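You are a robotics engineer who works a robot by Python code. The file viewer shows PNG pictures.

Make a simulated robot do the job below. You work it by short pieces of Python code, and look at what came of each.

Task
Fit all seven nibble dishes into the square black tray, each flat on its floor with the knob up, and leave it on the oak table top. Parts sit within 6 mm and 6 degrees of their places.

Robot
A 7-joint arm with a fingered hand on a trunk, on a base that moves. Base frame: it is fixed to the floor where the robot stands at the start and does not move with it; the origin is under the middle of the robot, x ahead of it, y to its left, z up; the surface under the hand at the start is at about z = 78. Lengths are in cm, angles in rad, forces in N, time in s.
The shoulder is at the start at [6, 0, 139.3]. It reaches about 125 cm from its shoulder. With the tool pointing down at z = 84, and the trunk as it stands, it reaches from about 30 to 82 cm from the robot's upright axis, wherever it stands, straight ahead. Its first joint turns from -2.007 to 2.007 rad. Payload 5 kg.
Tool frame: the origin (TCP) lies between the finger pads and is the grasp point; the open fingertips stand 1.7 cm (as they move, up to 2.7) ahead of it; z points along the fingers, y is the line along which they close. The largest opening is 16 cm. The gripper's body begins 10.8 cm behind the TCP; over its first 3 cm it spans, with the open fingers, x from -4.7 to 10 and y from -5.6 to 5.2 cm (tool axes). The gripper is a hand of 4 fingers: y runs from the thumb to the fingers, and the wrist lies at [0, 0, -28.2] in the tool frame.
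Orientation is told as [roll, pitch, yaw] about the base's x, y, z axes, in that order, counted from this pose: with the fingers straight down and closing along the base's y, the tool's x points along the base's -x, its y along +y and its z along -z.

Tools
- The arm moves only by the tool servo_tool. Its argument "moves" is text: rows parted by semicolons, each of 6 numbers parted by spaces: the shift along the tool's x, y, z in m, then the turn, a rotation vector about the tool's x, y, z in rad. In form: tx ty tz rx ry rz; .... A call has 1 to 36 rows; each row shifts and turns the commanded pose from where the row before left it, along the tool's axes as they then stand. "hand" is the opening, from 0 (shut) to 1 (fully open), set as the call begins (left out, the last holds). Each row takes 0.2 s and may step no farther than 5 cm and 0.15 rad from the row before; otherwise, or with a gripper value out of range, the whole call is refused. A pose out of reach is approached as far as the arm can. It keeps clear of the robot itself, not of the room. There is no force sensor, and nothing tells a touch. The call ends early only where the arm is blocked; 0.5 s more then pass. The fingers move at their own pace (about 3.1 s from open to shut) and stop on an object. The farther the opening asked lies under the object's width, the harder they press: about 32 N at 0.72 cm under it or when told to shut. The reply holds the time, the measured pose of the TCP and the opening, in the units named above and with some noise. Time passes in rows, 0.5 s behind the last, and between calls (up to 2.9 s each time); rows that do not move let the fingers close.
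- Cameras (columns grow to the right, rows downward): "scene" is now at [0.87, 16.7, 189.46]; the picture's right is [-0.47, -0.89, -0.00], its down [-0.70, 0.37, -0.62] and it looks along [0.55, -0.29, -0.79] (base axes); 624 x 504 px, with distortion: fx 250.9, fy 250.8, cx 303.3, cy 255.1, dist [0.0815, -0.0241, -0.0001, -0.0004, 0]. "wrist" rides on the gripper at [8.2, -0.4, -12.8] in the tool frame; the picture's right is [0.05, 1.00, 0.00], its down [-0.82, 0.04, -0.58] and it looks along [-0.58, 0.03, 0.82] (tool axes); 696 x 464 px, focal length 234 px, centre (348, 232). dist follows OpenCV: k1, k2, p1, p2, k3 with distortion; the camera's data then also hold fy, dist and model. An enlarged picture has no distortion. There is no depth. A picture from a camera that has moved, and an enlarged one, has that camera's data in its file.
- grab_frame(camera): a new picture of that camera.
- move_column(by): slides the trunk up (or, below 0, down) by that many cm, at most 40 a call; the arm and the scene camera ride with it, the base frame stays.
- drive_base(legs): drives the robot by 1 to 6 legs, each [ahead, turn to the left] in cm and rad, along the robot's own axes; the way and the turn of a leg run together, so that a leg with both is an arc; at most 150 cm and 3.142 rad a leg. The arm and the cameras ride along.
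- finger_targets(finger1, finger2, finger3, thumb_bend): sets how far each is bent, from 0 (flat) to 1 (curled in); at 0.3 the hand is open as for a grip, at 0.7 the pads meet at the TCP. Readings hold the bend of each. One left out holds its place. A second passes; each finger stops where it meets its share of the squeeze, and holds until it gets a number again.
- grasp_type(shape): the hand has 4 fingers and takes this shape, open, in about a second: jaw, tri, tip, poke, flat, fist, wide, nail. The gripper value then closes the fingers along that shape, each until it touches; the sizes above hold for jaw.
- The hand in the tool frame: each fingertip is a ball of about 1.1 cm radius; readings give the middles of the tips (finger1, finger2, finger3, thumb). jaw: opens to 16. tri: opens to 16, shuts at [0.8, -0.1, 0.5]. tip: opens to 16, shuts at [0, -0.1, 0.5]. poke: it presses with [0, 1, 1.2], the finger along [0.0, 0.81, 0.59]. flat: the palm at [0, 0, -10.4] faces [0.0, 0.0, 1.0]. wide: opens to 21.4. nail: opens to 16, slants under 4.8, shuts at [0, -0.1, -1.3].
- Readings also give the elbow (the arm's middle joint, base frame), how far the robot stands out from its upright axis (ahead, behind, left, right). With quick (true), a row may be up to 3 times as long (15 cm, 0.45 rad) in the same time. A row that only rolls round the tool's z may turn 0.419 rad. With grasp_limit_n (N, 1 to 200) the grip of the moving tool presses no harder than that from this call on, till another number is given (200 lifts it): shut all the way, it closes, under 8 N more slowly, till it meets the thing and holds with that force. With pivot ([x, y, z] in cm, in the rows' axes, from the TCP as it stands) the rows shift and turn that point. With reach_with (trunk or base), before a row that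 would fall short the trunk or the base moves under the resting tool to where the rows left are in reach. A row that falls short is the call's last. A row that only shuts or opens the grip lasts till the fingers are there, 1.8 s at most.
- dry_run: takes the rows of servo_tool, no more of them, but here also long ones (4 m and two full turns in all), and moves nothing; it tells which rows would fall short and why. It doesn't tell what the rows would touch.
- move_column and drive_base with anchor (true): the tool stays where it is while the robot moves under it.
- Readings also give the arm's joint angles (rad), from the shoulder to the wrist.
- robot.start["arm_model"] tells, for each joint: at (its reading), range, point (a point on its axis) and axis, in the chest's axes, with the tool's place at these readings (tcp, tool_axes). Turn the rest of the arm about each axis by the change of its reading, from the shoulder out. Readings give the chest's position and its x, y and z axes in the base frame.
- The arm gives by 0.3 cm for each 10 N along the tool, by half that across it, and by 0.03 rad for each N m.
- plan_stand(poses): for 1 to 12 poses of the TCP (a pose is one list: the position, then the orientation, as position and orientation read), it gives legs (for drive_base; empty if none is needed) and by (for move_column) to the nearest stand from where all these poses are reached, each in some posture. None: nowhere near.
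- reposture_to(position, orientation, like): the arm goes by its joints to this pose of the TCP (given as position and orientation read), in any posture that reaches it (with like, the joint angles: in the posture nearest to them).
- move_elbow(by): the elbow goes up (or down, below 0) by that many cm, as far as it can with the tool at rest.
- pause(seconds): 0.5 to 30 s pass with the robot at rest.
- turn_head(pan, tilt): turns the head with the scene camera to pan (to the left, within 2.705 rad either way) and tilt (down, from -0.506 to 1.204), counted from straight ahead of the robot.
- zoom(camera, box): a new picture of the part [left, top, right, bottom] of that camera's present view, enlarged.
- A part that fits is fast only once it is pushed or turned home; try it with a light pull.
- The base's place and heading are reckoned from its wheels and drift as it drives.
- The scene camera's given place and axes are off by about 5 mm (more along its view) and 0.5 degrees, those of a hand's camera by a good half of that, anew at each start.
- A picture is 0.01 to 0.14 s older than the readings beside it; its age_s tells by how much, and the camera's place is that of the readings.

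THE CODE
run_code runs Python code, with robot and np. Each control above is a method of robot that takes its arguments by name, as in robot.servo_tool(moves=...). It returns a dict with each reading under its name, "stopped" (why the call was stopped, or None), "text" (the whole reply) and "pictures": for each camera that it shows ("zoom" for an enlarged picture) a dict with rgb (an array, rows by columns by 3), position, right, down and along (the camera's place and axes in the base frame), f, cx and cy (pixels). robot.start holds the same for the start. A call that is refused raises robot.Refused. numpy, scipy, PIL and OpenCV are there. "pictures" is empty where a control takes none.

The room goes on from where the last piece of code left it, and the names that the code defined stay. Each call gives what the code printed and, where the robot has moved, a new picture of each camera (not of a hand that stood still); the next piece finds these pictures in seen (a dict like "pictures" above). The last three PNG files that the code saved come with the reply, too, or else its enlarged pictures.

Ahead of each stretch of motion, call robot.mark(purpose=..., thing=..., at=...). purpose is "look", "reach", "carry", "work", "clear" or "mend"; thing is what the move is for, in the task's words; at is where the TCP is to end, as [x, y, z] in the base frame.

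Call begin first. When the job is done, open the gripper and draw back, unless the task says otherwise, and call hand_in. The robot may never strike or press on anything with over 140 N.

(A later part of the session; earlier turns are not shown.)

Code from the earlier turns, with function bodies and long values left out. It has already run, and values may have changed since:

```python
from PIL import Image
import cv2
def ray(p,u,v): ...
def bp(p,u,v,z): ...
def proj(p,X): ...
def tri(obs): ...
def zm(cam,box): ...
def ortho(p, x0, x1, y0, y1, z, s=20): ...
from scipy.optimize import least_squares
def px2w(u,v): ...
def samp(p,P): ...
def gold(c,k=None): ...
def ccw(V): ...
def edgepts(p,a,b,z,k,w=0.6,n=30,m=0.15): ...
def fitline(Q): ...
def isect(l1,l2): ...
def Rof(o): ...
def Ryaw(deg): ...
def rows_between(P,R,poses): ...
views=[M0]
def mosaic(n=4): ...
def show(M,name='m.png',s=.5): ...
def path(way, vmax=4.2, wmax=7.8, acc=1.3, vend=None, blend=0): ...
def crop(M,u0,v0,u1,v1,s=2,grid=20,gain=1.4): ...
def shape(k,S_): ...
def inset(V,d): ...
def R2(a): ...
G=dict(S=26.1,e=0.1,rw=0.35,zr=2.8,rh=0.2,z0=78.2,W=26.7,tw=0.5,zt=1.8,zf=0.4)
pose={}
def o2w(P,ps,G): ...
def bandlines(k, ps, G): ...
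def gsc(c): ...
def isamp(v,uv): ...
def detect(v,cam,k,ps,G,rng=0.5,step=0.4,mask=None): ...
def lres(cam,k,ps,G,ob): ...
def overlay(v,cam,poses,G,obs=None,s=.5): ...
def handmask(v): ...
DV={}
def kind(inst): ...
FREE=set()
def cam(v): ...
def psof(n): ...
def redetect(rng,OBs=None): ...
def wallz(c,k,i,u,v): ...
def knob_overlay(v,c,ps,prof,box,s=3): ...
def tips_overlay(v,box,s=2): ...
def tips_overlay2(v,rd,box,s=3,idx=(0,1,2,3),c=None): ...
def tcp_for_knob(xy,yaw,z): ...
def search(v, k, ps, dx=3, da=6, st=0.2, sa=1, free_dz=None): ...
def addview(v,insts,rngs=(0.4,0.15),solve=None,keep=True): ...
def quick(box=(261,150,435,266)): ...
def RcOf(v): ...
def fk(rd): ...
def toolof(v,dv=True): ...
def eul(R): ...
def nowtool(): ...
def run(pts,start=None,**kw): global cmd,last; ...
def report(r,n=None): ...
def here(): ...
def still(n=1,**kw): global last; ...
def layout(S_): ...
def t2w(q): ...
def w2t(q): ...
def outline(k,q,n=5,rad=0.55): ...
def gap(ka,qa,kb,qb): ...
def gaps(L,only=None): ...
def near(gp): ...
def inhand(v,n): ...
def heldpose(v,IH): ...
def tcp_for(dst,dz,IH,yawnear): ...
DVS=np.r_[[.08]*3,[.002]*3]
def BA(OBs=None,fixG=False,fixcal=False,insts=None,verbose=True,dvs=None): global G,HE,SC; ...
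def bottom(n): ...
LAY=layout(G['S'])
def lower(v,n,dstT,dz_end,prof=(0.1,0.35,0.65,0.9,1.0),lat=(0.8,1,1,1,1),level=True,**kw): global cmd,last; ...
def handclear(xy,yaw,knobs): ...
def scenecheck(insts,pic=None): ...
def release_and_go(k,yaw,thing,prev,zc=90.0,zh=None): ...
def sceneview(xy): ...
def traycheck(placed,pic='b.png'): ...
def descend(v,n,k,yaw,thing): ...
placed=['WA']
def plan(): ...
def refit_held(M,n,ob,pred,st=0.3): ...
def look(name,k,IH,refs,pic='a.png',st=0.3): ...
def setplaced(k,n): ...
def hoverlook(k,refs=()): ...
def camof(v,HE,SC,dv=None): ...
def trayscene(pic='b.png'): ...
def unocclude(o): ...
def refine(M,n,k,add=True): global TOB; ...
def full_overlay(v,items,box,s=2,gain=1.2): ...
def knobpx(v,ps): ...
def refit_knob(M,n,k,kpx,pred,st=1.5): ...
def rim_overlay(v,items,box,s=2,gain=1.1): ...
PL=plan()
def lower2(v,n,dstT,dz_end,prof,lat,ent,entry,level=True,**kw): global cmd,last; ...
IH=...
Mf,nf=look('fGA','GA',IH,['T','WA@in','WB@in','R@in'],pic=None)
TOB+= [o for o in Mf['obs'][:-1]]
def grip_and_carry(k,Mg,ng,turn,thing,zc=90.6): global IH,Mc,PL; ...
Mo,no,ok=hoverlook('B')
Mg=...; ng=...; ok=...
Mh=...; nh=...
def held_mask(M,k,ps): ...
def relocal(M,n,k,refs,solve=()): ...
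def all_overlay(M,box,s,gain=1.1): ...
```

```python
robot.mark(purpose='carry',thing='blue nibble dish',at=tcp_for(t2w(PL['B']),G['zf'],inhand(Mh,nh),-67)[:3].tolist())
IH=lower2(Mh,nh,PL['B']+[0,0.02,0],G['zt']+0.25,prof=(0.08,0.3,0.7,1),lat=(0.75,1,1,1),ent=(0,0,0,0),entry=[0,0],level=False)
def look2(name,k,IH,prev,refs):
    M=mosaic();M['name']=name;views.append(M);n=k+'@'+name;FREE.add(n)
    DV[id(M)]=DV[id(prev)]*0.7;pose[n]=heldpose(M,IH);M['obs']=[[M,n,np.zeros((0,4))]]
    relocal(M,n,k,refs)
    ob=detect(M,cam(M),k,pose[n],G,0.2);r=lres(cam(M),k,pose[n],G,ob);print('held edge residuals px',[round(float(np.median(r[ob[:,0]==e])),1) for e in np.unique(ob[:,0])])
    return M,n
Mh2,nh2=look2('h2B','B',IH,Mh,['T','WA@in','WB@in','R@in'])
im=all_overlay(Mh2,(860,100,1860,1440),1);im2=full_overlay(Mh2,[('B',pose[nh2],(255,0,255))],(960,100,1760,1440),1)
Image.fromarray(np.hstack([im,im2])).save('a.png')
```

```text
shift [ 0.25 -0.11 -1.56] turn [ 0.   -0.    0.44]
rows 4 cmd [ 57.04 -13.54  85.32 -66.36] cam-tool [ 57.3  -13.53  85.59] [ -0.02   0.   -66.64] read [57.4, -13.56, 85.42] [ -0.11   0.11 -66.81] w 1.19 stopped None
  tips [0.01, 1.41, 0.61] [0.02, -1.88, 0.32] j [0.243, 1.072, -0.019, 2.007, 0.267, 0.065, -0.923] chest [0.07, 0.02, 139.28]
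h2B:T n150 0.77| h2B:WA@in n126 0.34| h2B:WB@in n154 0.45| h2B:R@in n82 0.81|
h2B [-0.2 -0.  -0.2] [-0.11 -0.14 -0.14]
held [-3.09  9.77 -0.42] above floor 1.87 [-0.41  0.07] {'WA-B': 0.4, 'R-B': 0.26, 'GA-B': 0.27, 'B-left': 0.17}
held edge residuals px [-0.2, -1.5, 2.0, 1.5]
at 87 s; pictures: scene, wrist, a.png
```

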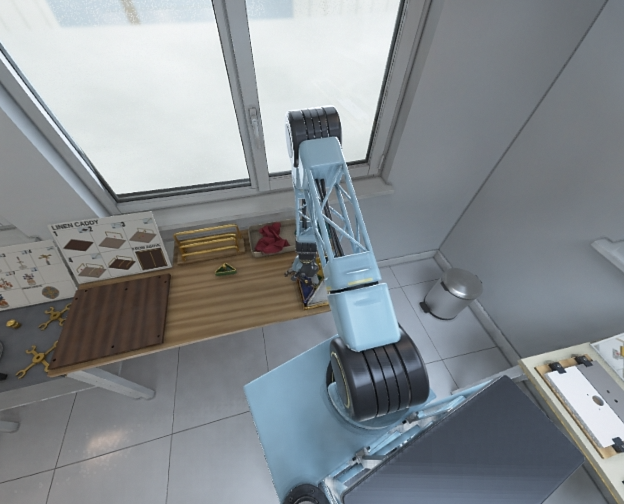

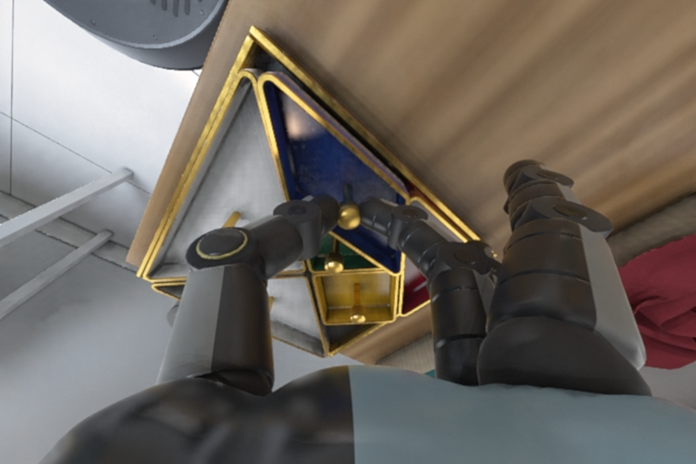

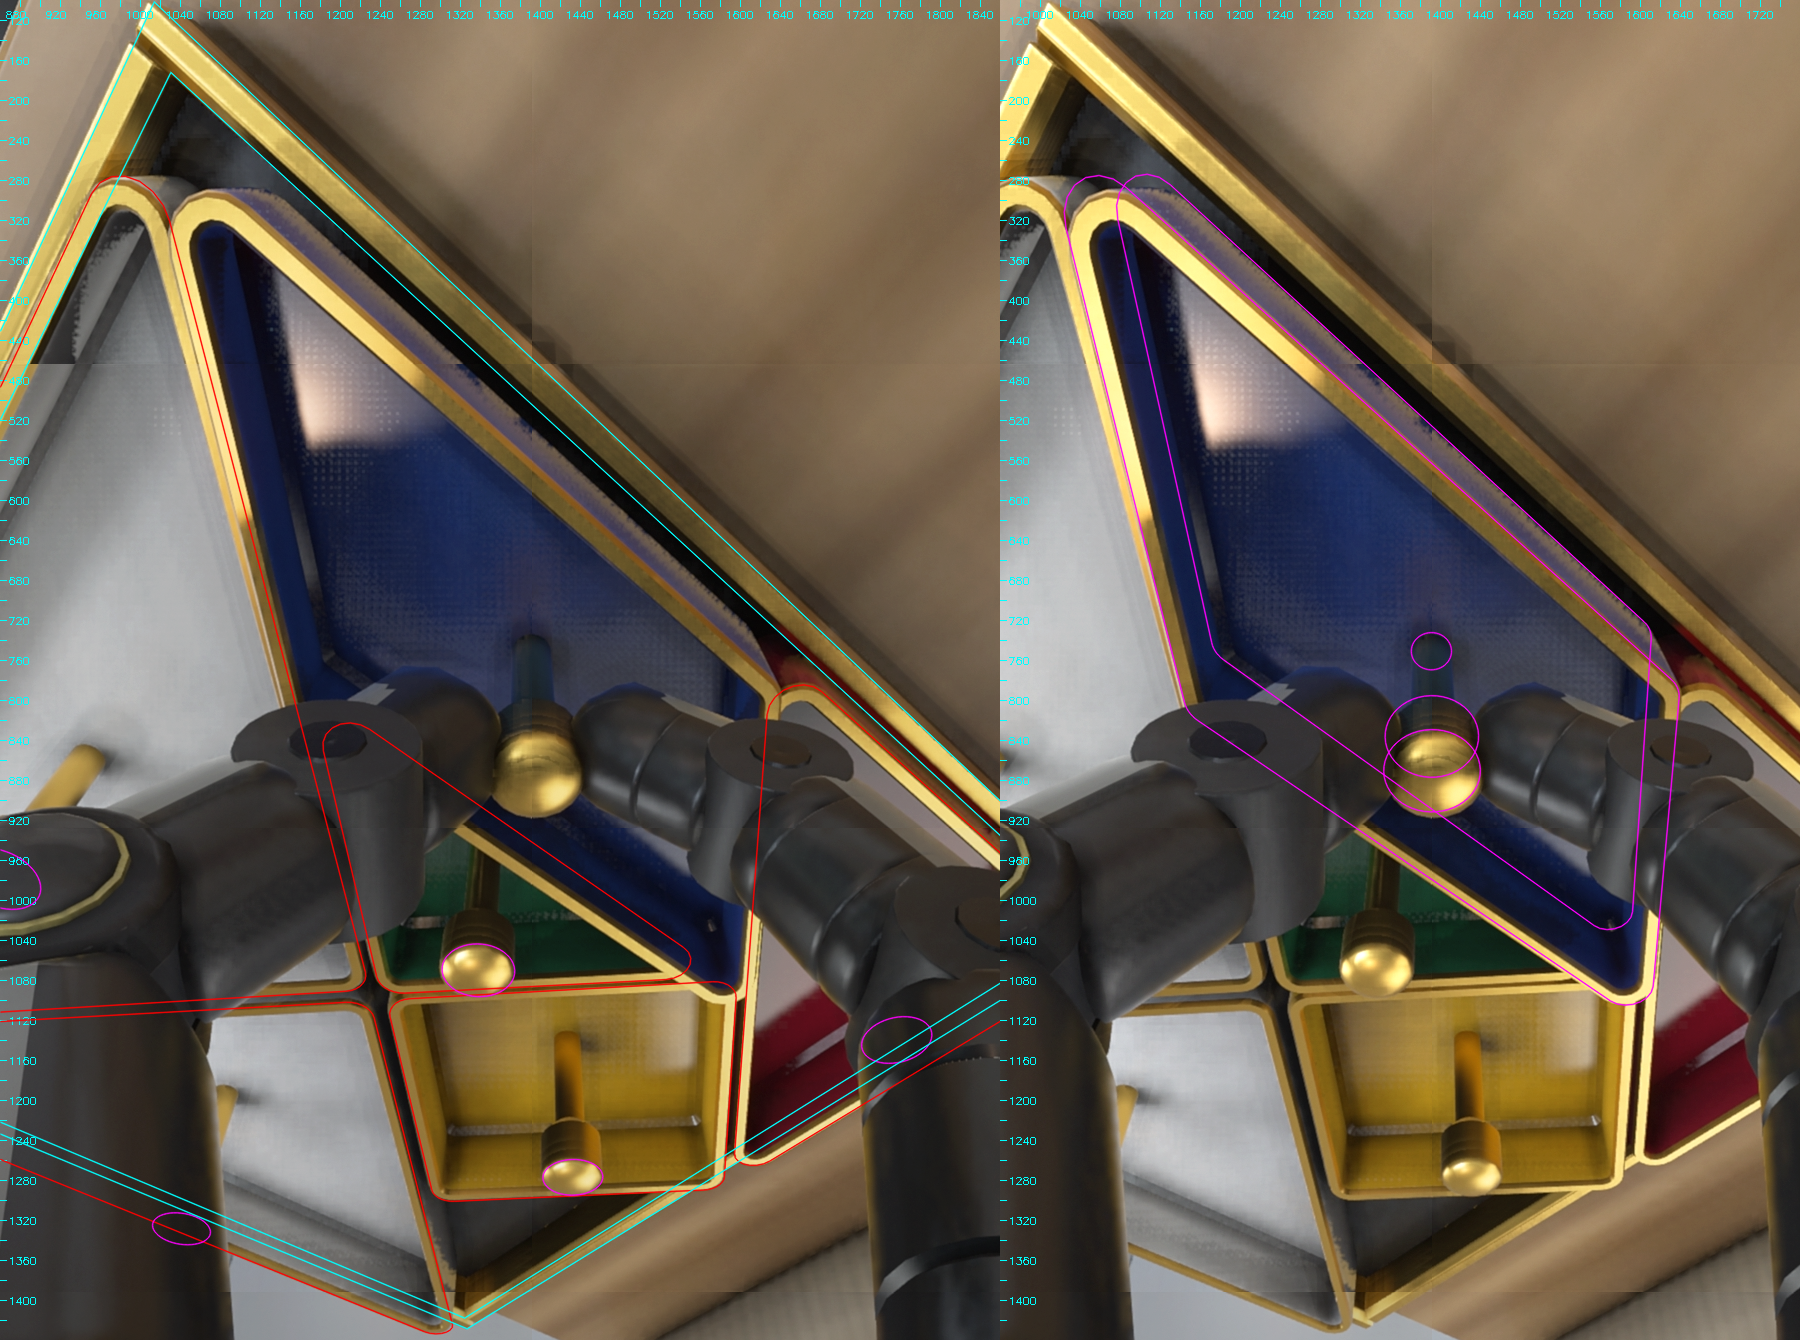

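```python
IH=lower2(Mh2,nh2,np.r_[-3.14,9.72,-0.2],G['zf']-0.08,prof=(0.12,0.45,0.85,1),lat=(0.9,1,1,1),ent=(0,0,0,0),entry=[0,0],level=False)
Mf,nf=look2('fB','B',IH,Mh2,['T','WA@in','WB@in','R@in'])
Image.fromarray(full_overlay(Mf,[('B',pose[nf],(255,0,255))],(760,60,1960,1440),1)).save('a.png')
```

```text
shift [-0.06 -0.03 -1.95] turn [0.   0.   0.22]
rows 4 cmd [ 57.05 -13.59  83.46 -66.56] cam-tool [ 57.26 -13.5   83.57] [ -0.09  -0.03 -66.32] read [57.34, -13.55, 83.52] [  0.     0.17 -66.35] w 1.19 stopped None
  tips [-0.02, 1.34, 0.56] [0.02, -1.88, 0.32] j [0.248, 1.11, -0.014, 1.984, 0.26, 0.049, -0.927] chest [0.07, 0.02, 139.27]
fB:T n92 0.95| fB:WA@in n184 0.76| fB:WB@in n154 0.58| fB:R@in n78 0.68|
fB [-0.19 -0.04 -0.04] [-0.02 -0.13  0.06]
held [-3.11  9.79  0.09] above floor 0.01 [-0.38  0.13] {'WA-B': 0.4, 'R-B': 0.24, 'GA-B': 0.31, 'B-left': 0.2}
held edge residuals px [0.1, -1.9, 2.1, 1.3]
at 88 s; pictures: scene, wrist, a.png
```

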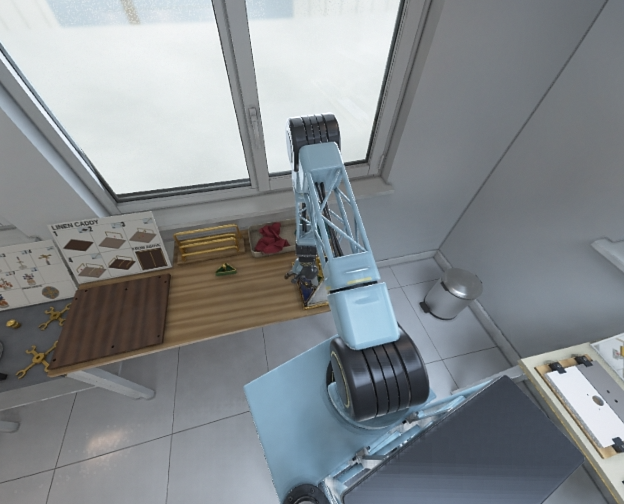

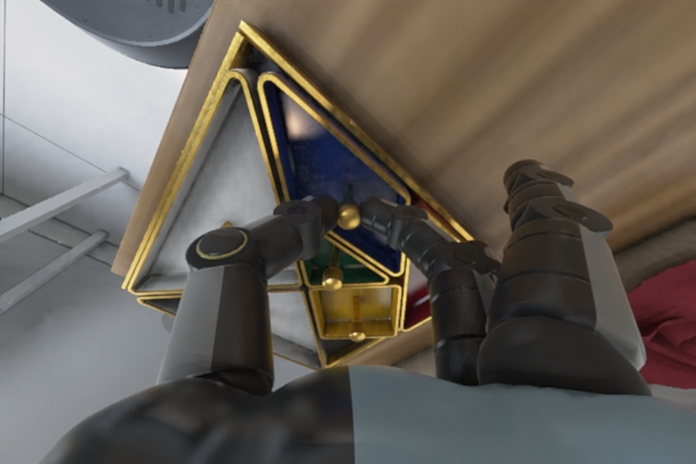

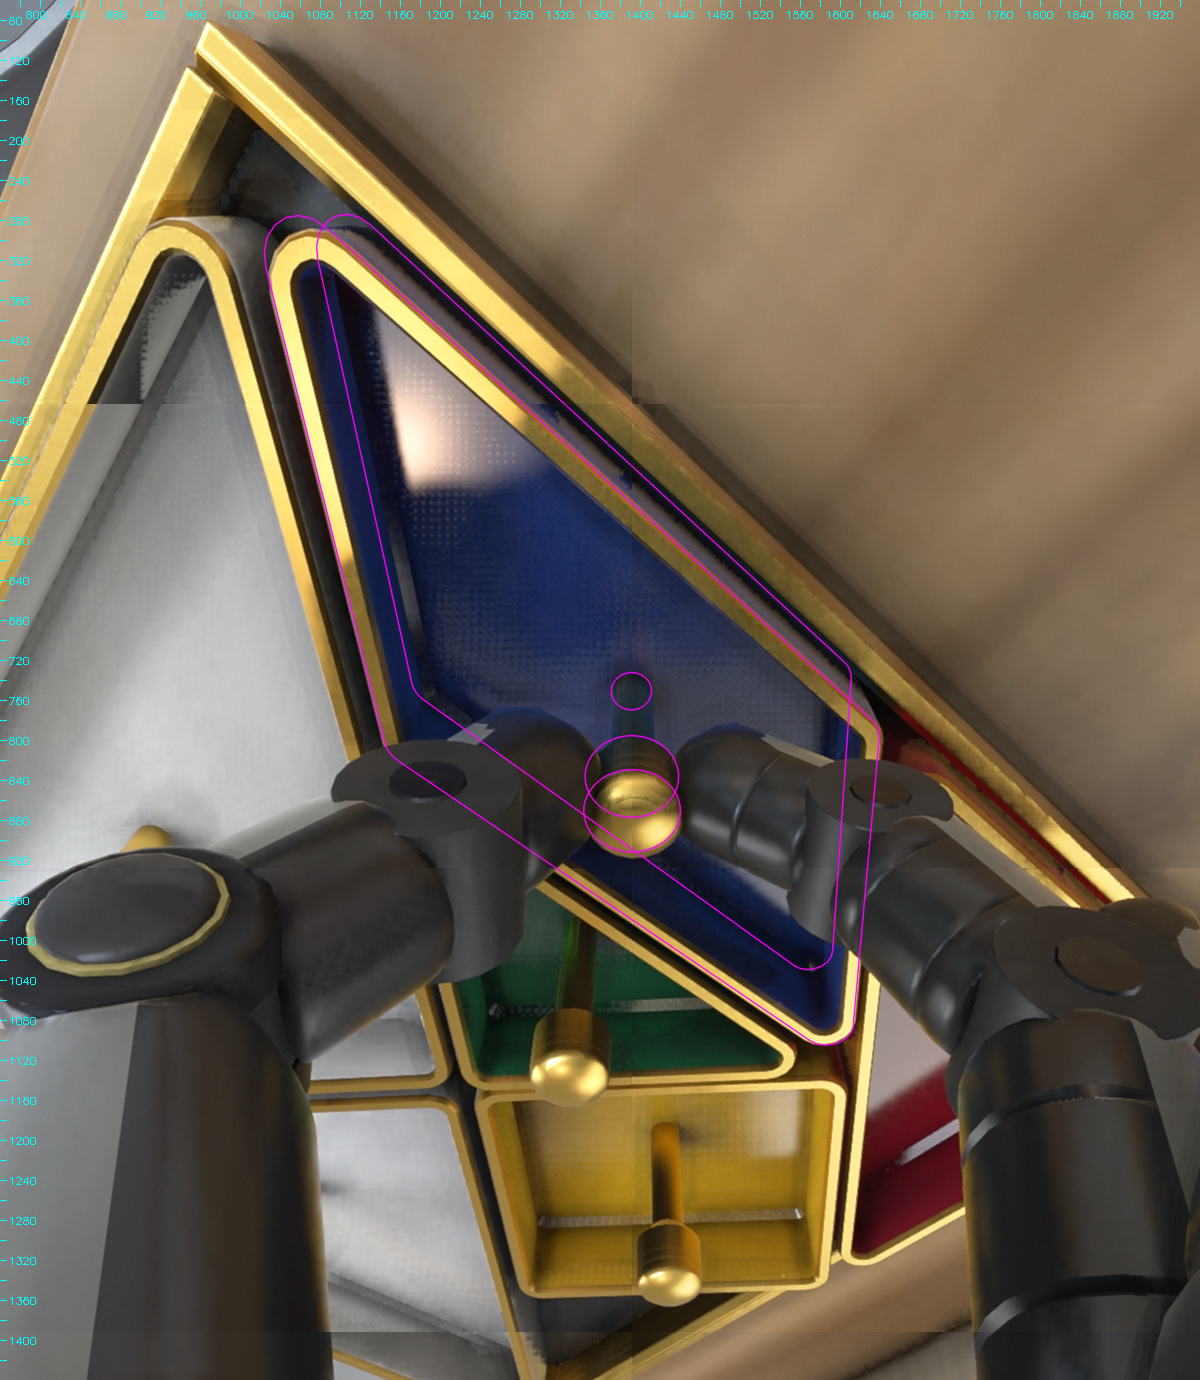

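```python
setplaced('B',nf)
print('clear at place',handclear(t2w(LAY['GB'])[:2],-205,[pose[k+'@in'][:2] for k in placed]))
scenecheck(['GB'])
r=release_and_go('GB',-30,'last small green nibble dish','blue nibble dish',zc=90.3)
Mo,no,ok=hoverlook('GB');print(ok)
if ok: Mg,ng,ok=descend(Mo,no,'GB',-30,'last small green nibble dish')
print(ok)
```

```text
clear at place 3.460545197014562
GB 104 median px res 0.27560799442442174
rows None cmd [ 57.05 -13.59  83.46 -66.56] cam-tool [ 57.29 -13.55  83.53] [ -0.01  -0.13 -66.33] read [57.21, -13.56, 83.57] [  0.     0.06 -66.35] w 3.15 stopped None
  tips [0.03, 2.59, 0.67] [-0.03, -2.78, 0.37] j [0.248, 1.112, -0.012, 1.984, 0.258, 0.047, -0.927] chest [0.07, 0.02, 139.27]
rows 16 cmd [ 86.41  18.42  86.54 -30.  ] cam-tool [86.35 18.41 86.57] [  0.06   0.23 -29.9 ] read [86.32, 18.55, 86.54] [  0.11   0.34 -29.91] w 3.59 stopped None
  tips [-0.04, 2.83, 0.6] [0.03, -3.06, 0.42] j [-0.262, 1.328, -0.072, 1.114, 0.115, 0.707, -0.892] chest [0.05, 0.13, 139.42]
oGB:GB@1 n104 0.65|
GB@1 [ 86.5   18.42 -18.76   0.     0.     0.  ]
oGB [ 0.   -0.   -0.06] [0.01 0.02 0.  ]
moved by [0.14 0.09 0.28]
True
rows 4 cmd [ 86.55  18.51  82.94 -30.  ] cam-tool [86.58 18.62 83.1 ] [  0.1   -0.3  -29.94] read [86.57, 18.59, 83.05] [  0.23  -0.23 -29.97] w 3.59 stopped None
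  tips [-0.04, 2.83, 0.6] [0.03, -3.06, 0.42] j [-0.272, 1.393, -0.091, 1.063, 0.14, 0.688, -0.899] chest [0.04, 0.14, 139.45]
gGB:GB@pre n78 0.56|
GB@pre [ 86.53  18.54 -18.69   0.     0.     0.  ]
gGB [ 0.    0.   -0.04] [0.01 0.02 0.  ]
knob in tool [ 0.   -0.08  0.55]
True
at 94 s; pictures: scene, wrist, c.png, a.png
```

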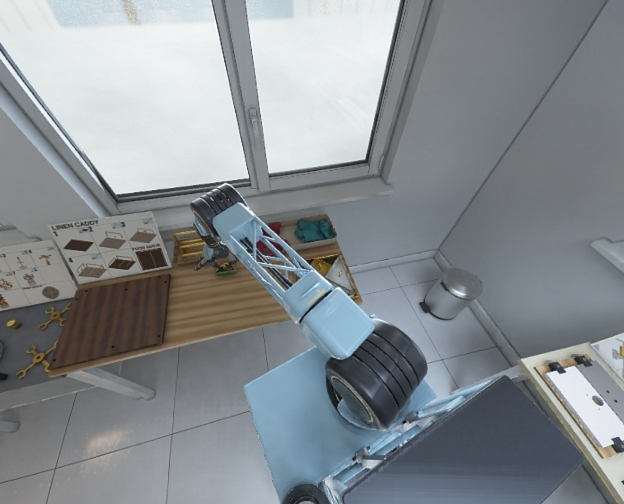

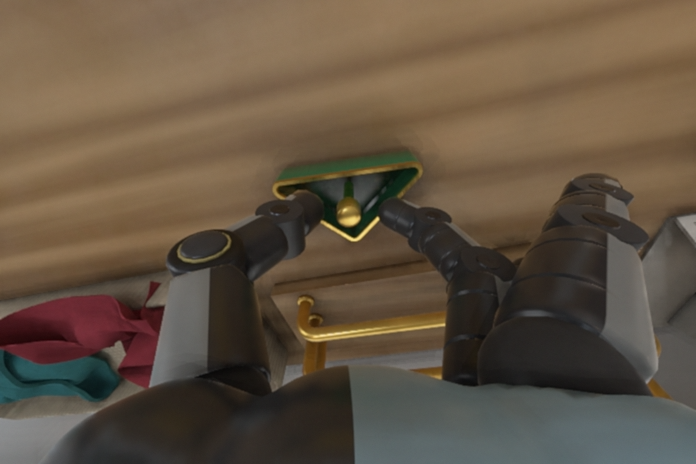

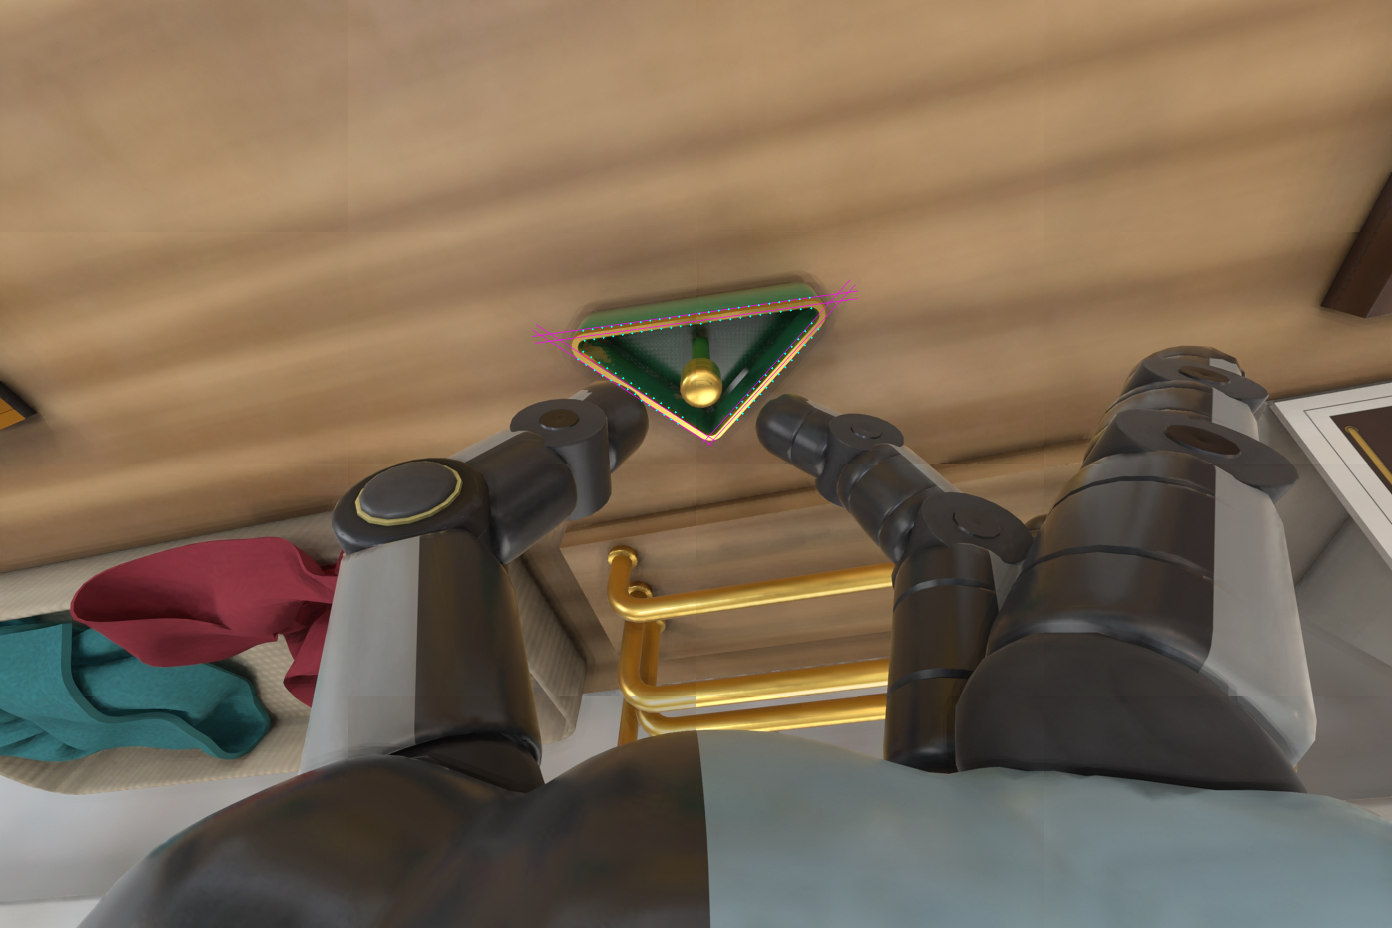

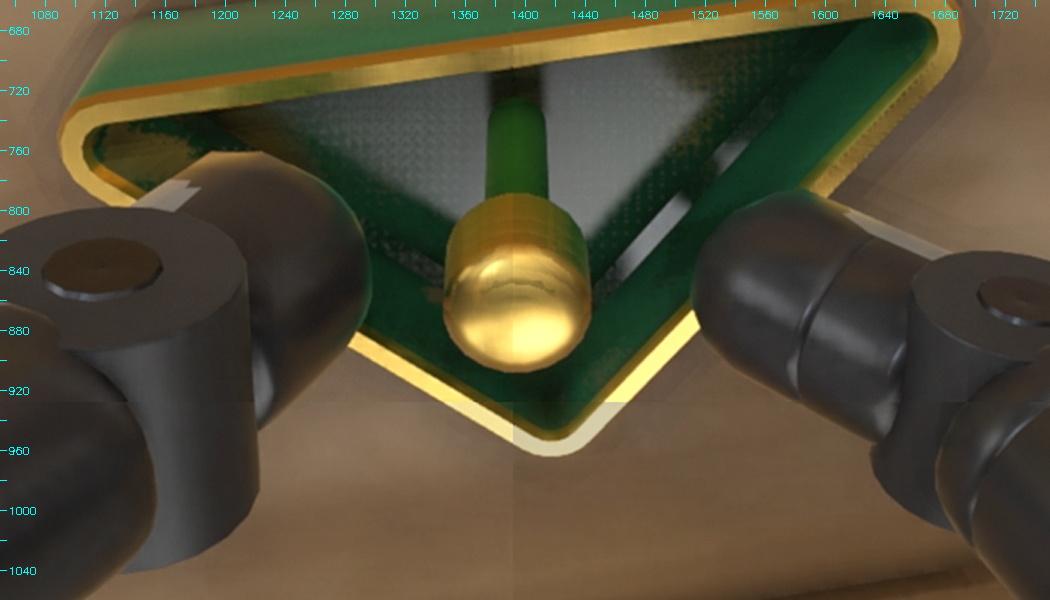

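```python
h=here();d_=t2w(LAY['GB']);hv=np.r_[d_[:2],86.9,-205.5]
pts=path([h,np.r_[h[:2],92,h[3]],np.r_[hv[:2],92,hv[3]],hv],blend=2.5,vmax=4.0,acc=.9);P,R=nowtool()
dr=robot.dry_run(moves=rows_between(P,R,[(q[:3],Ryaw(q[3])) for q in pts]))['text'];print(len(pts),dr)
if 'every row is in reach' in dr and grip_and_carry('GB',Mg,ng,-175.5,'last small green nibble dish',zc=92):
    Mh,nh=look('hGB','GB',IH,['T','WA@in','WB@in','R@in'],st=0.4,pic=None)
    relocal(Mh,nh,'GB',['T','WA@in','WB@in','R@in','GA@in','B@in'])
    Image.fromarray(all_overlay(Mh,(500,300,2300,1500),0.9)).save('a.png')
    bx=(1040,560,1740,1020)
    Image.fromarray(np.vstack([full_overlay(Mg,[('GB',pose[ng],(255,0,255))],bx,1.6),full_overlay(Mh,[('GB',pose[nh],(255,0,255))],bx,1.6)])).save('b.png')
```

```text
30 every row is in reach
fingertips at the last pose, as now bent (base frame): [[63.7, -45.7, 88.3], [65.2, -35.6, 86.2], [58.4, -42.9, 88.1], [67.7, -30.4, 86.4]]
{'GB': array([ 10.83,  -6.49, 180.  ])}
{'WA-near': 0.1, 'WA-WB': 0.3, 'WA-Y': 0.4, 'WA-GA': 0.26, 'WA-B': 0.4, 'WB-right': 0.21, 'WB-Y': 0.42, 'WB-GA': 0.33, 'WB-GB': 0.27, 'R-far': 0.21, 'R-left': 0.09, 'R-Y': 0.25, 'R-B': 0.24, 'Y-far': 0.43, 'Y-GA': 0.17, 'Y-GB': 0.27, 'GA-B': 0.31, 'B-left': 0.2, 'GB-far': 0.25}
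rows None cmd [ 86.55  18.51  82.94 -30.  ] cam-tool [86.54 18.54 82.99] [  0.17  -0.11 -29.89] read [86.52, 18.58, 83.1] [  0.17  -0.23 -29.97] w 1.34 stopped None
  tips [0.0, 1.51, 0.47] [0.02, -1.77, 0.29] j [-0.272, 1.395, -0.091, 1.061, 0.14, 0.688, -0.899] chest [0.06, 0.14, 139.45]
inhand [-0.03 -0.01  5.14] change on closing [ 0.09  0.05 -0.29  0.01 -0.02 -0.05] 70
rows 30 cmd [  66.48  -32.93   87.02 -205.36] cam-tool [ 66.48 -33.27  87.09] [  0.29   0.03 154.42] read [66.3, -32.93, 87.17] [  0.29  -0.06 154.47] w 1.32 stopped None
  tips [-0.02, 1.41, 0.51] [0.02, -1.77, 0.29] j [0.103, 1.246, -0.552, 1.609, 1.04, 0.607, 0.77] chest [0.07, 0.08, 139.39]
hGB:T n190 1.01| hGB:WA@in n200 0.38| hGB:WB@in n152 0.32| hGB:R@in n124 0.37|
hGB [-0.1   0.37 -0.04] [0.12 0.14 0.02]
held n [48, 6, 12] res [0.44, 0.94, 0.29] vs pred [ 0.05  0.06  0.06  0.08  0.   -0.02]
in tray [ 10.71  -6.42 179.87] bottom above floor 3.53 tilt [-0.18 -0.03] gaps {'WB-GB': 0.23, 'Y-GB': 0.13, 'GB-far': 0.35} inhand [-0.   -0.08  5.06]
hGB:T n124 0.73| hGB:WA@in n200 0.35| hGB:WB@in n150 0.28| hGB:R@in n124 0.44| hGB:GA@in n30 0.89|
hGB [-0.09  0.4  -0.02] [0.05 0.12 0.04]
held [ 10.72  -6.41 179.88] above floor 3.55 [-0.25 -0.05] {'WB-GB': 0.24, 'Y-GB': 0.13, 'GB-far': 0.35}
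at 102 s; pictures: scene, wrist, a.png, b.png
```

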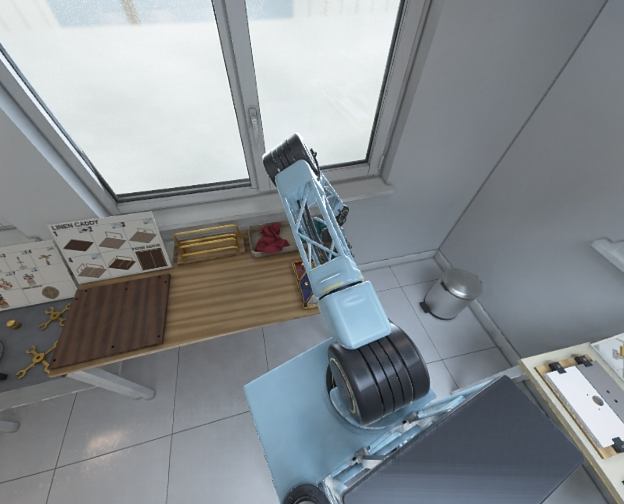

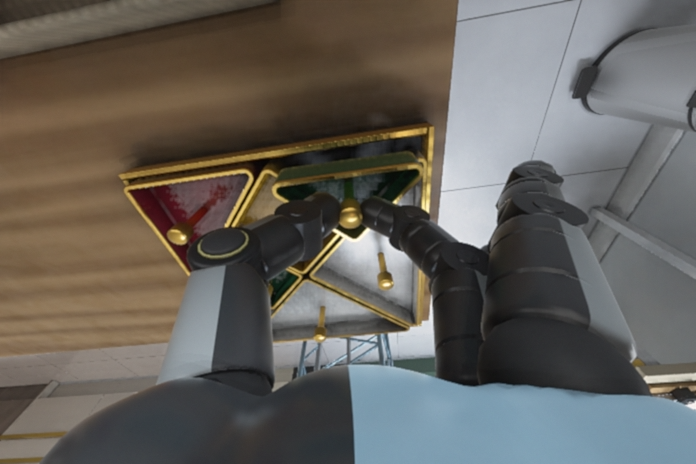

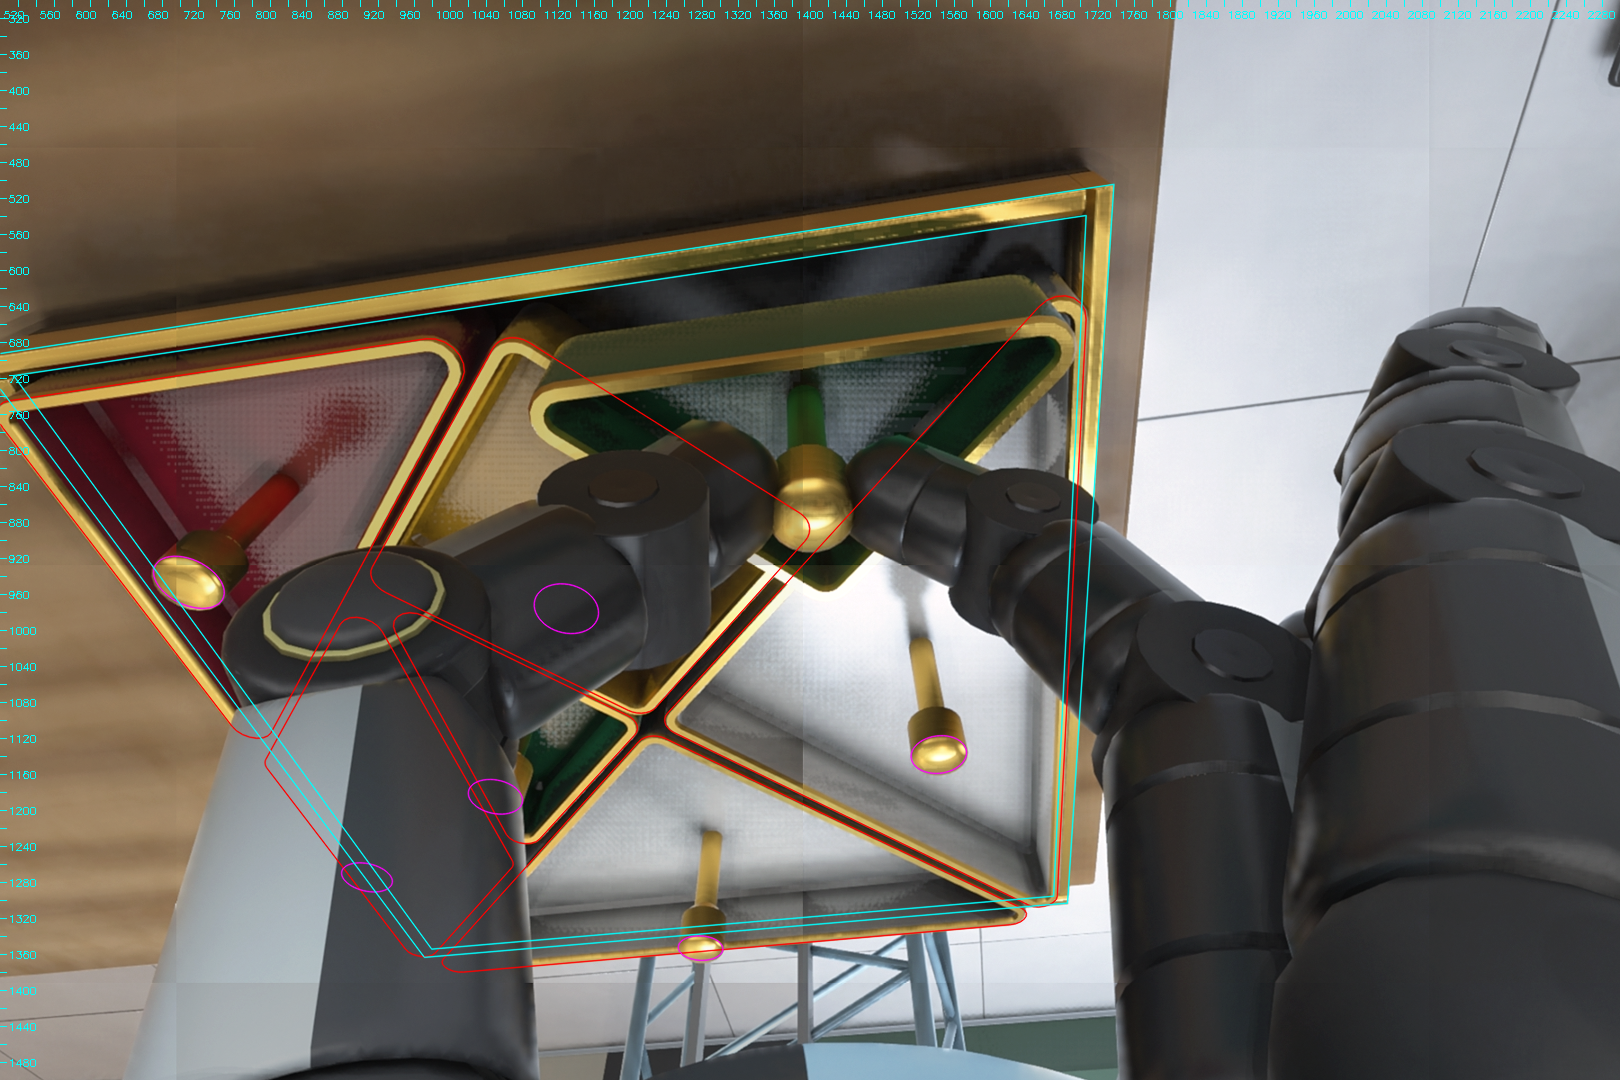

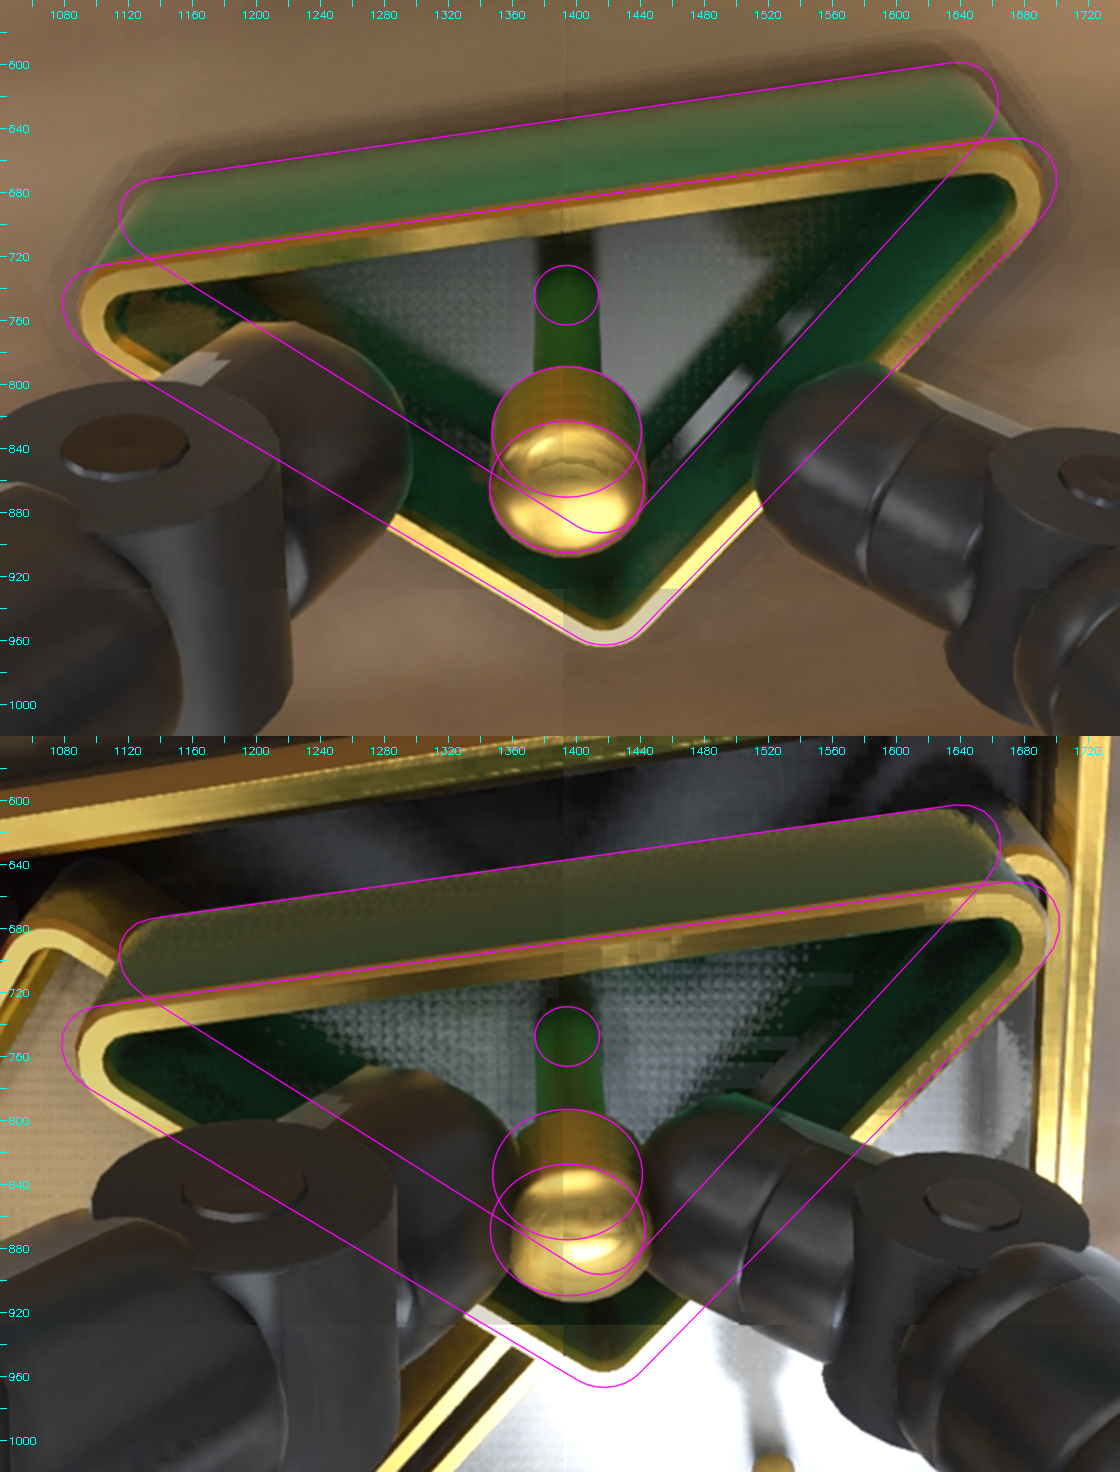

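```python
k0=knobpx(Mg,pose[ng]);pred=pose[nh].copy();pred[3]+=0.03
refit_knob(Mh,nh,'GB',k0+[[8,5.5],[1.5,4.5]],pred,st=2)
L={j:w2t(pose[j+'@in']) for j in placed};L['GB']=w2t(bottom(nh));print(L['GB'],near(gaps(L,'GB')),inhand(Mh,nh)['p'])
robot.mark(purpose='carry',thing='last small green nibble dish',at=tcp_for(t2w(PL['GB']),G['zf'],inhand(Mh,nh),-205)[:3].tolist())
IH=lower2(Mh,nh,PL['GB']+[0.04,0,0],G['zt']+0.25,prof=(0.08,0.3,0.7,1),lat=(0.75,1,1,1),ent=(0,0,0,0),entry=[0,0],level=True)
Mh2,nh2=look2('h2GB','GB',IH,Mh,['T','WA@in','WB@in','R@in'])
bx=(940,480,1840,1180)
Image.fromarray(np.hstack([all_overlay(Mh2,bx,1),full_overlay(Mh2,[('GB',pose[nh2],(255,0,255))],bx,1)])).save('a.png')
```

```text
res [1.03, 0.52, 1.34] knob res [-0.13 -0.47 -0.17 -0.39] [ 66.36 -32.86 165.3    4.16   0.96  -0.37]
[ 10.72  -6.42 179.71] {'WB-GB': 0.23, 'Y-GB': 0.13, 'GB-far': 0.33} [-0.   -0.08  5.02]
shift [ 0.12 -0.11 -1.81] turn [-0.96  0.36  0.29]
rows 4 cmd [  66.52  -32.89   85.28 -205.25] cam-tool [ 66.67 -33.12  85.36] [  1.    -0.06 154.69] read [66.45, -33.03, 85.33] [  1.15   0.   154.64] w 1.32 stopped None
  tips [-0.02, 1.41, 0.51] [0.02, -1.77, 0.29] j [0.094, 1.283, -0.557, 1.587, 1.058, 0.599, 0.77] chest [0.04, 0.09, 139.41]
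h2GB:T n124 1.04| h2GB:WA@in n190 0.42| h2GB:WB@in n164 0.33| h2GB:R@in n118 0.40|
h2GB [-0.15  0.29 -0.05] [-0.01  0.08  0.06]
held [ 10.84  -6.41 179.99] above floor 1.83 [ 0.3  -0.02] {'WB-GB': 0.33, 'Y-GB': 0.22, 'GB-far': 0.24}
held edge residuals px [0.7, -0.1, -1.5]
at 104 s; pictures: scene, wrist, a.png
```

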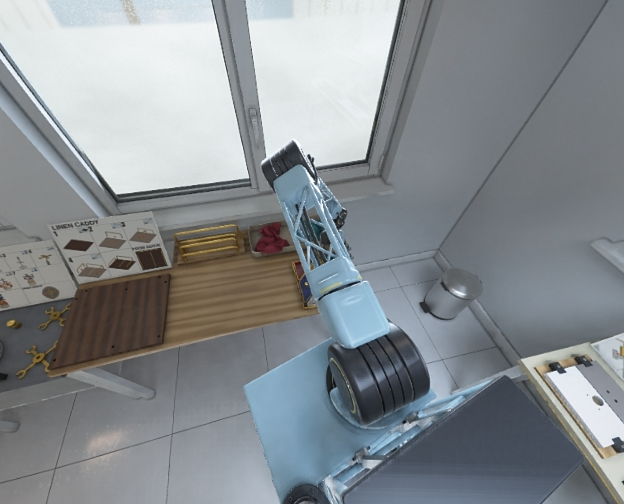

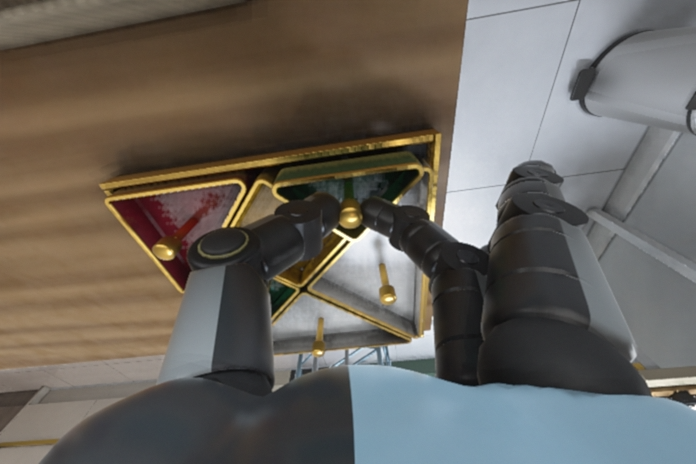

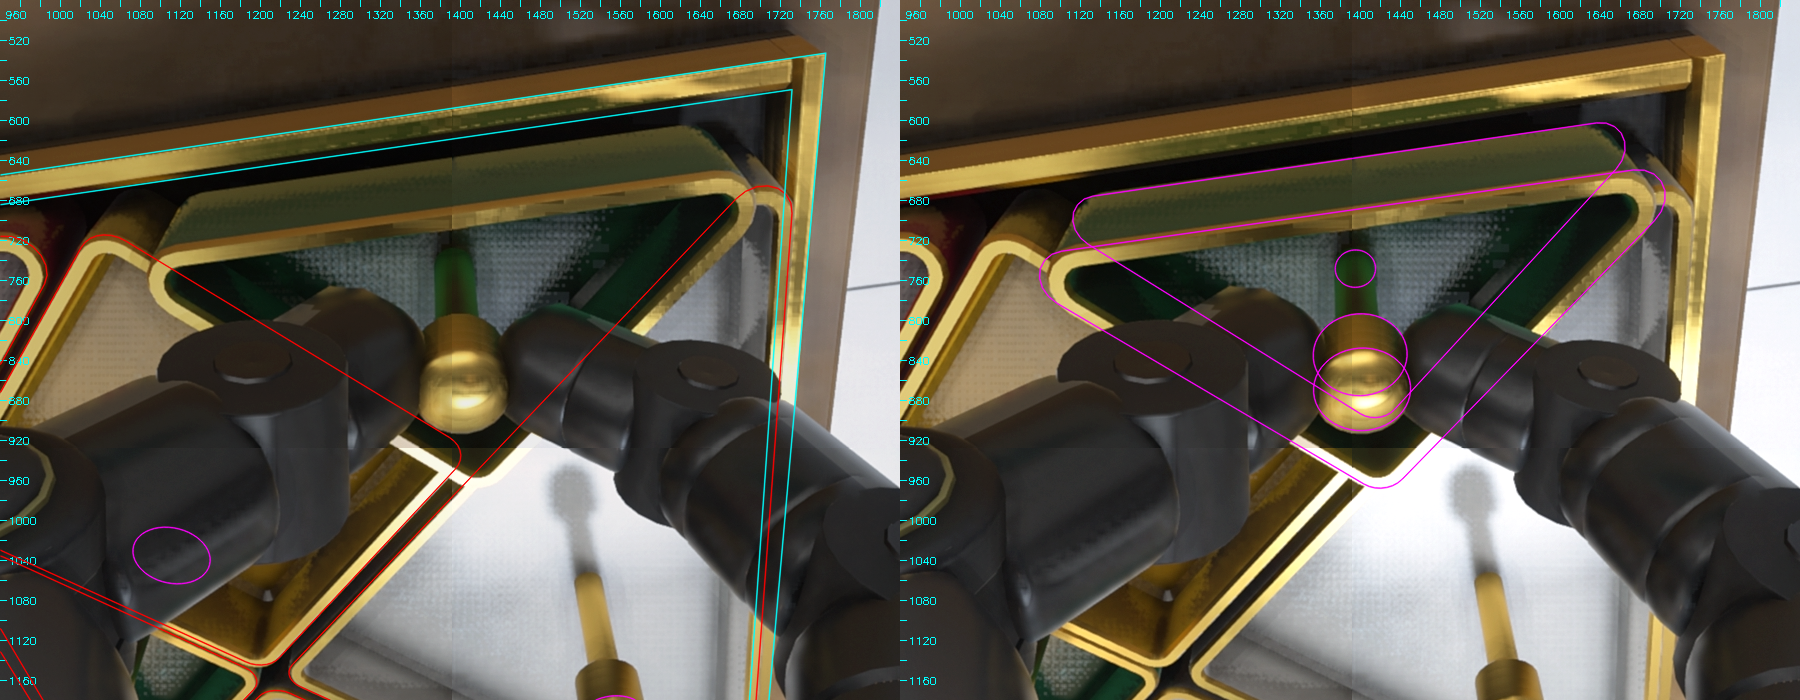

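```python
IH=lower2(Mh2,nh2,np.r_[10.81,-6.46,180.0],G['zf']-0.08,prof=(0.12,0.45,0.85,1),lat=(0.9,1,1,1),ent=(0,0,0,0),entry=[0,0],level=False)
Mf,nf=look2('fGB','GB',IH,Mh2,['T','WA@in','WB@in','R@in'])
Image.fromarray(full_overlay(Mf,[('GB',pose[nf],(255,0,255))],(840,480,1940,1280),1.3)).save('a.png')
```

```text
shift [-0.04 -0.04 -1.91] turn [ 0.   -0.    0.01]
rows 4 cmd [  66.47  -32.87   83.41 -205.25] cam-tool [ 66.47 -33.09  83.48] [  1.06  -0.04 154.69] read [66.44, -32.91, 83.59] [  1.15   0.   154.64] w 1.31 stopped None
  tips [-0.02, 1.41, 0.51] [0.02, -1.77, 0.29] j [0.105, 1.311, -0.541, 1.566, 1.063, 0.585, 0.768] chest [0.04, 0.13, 139.42]
fGB:T n76 1.00| fGB:WA@in n166 0.47| fGB:WB@in n178 0.38| fGB:R@in n104 0.38|
fGB [0.07 0.28 0.04] [0.03 0.06 0.08]
held [ 10.85  -6.39 180.02] above floor 0.03 [ 0.28 -0.04] {'WB-GB': 0.36, 'Y-GB': 0.22, 'GB-far': 0.23}
held edge residuals px [0.1, -1.7, 2.6]
at 105 s; pictures: scene, wrist, a.png
```

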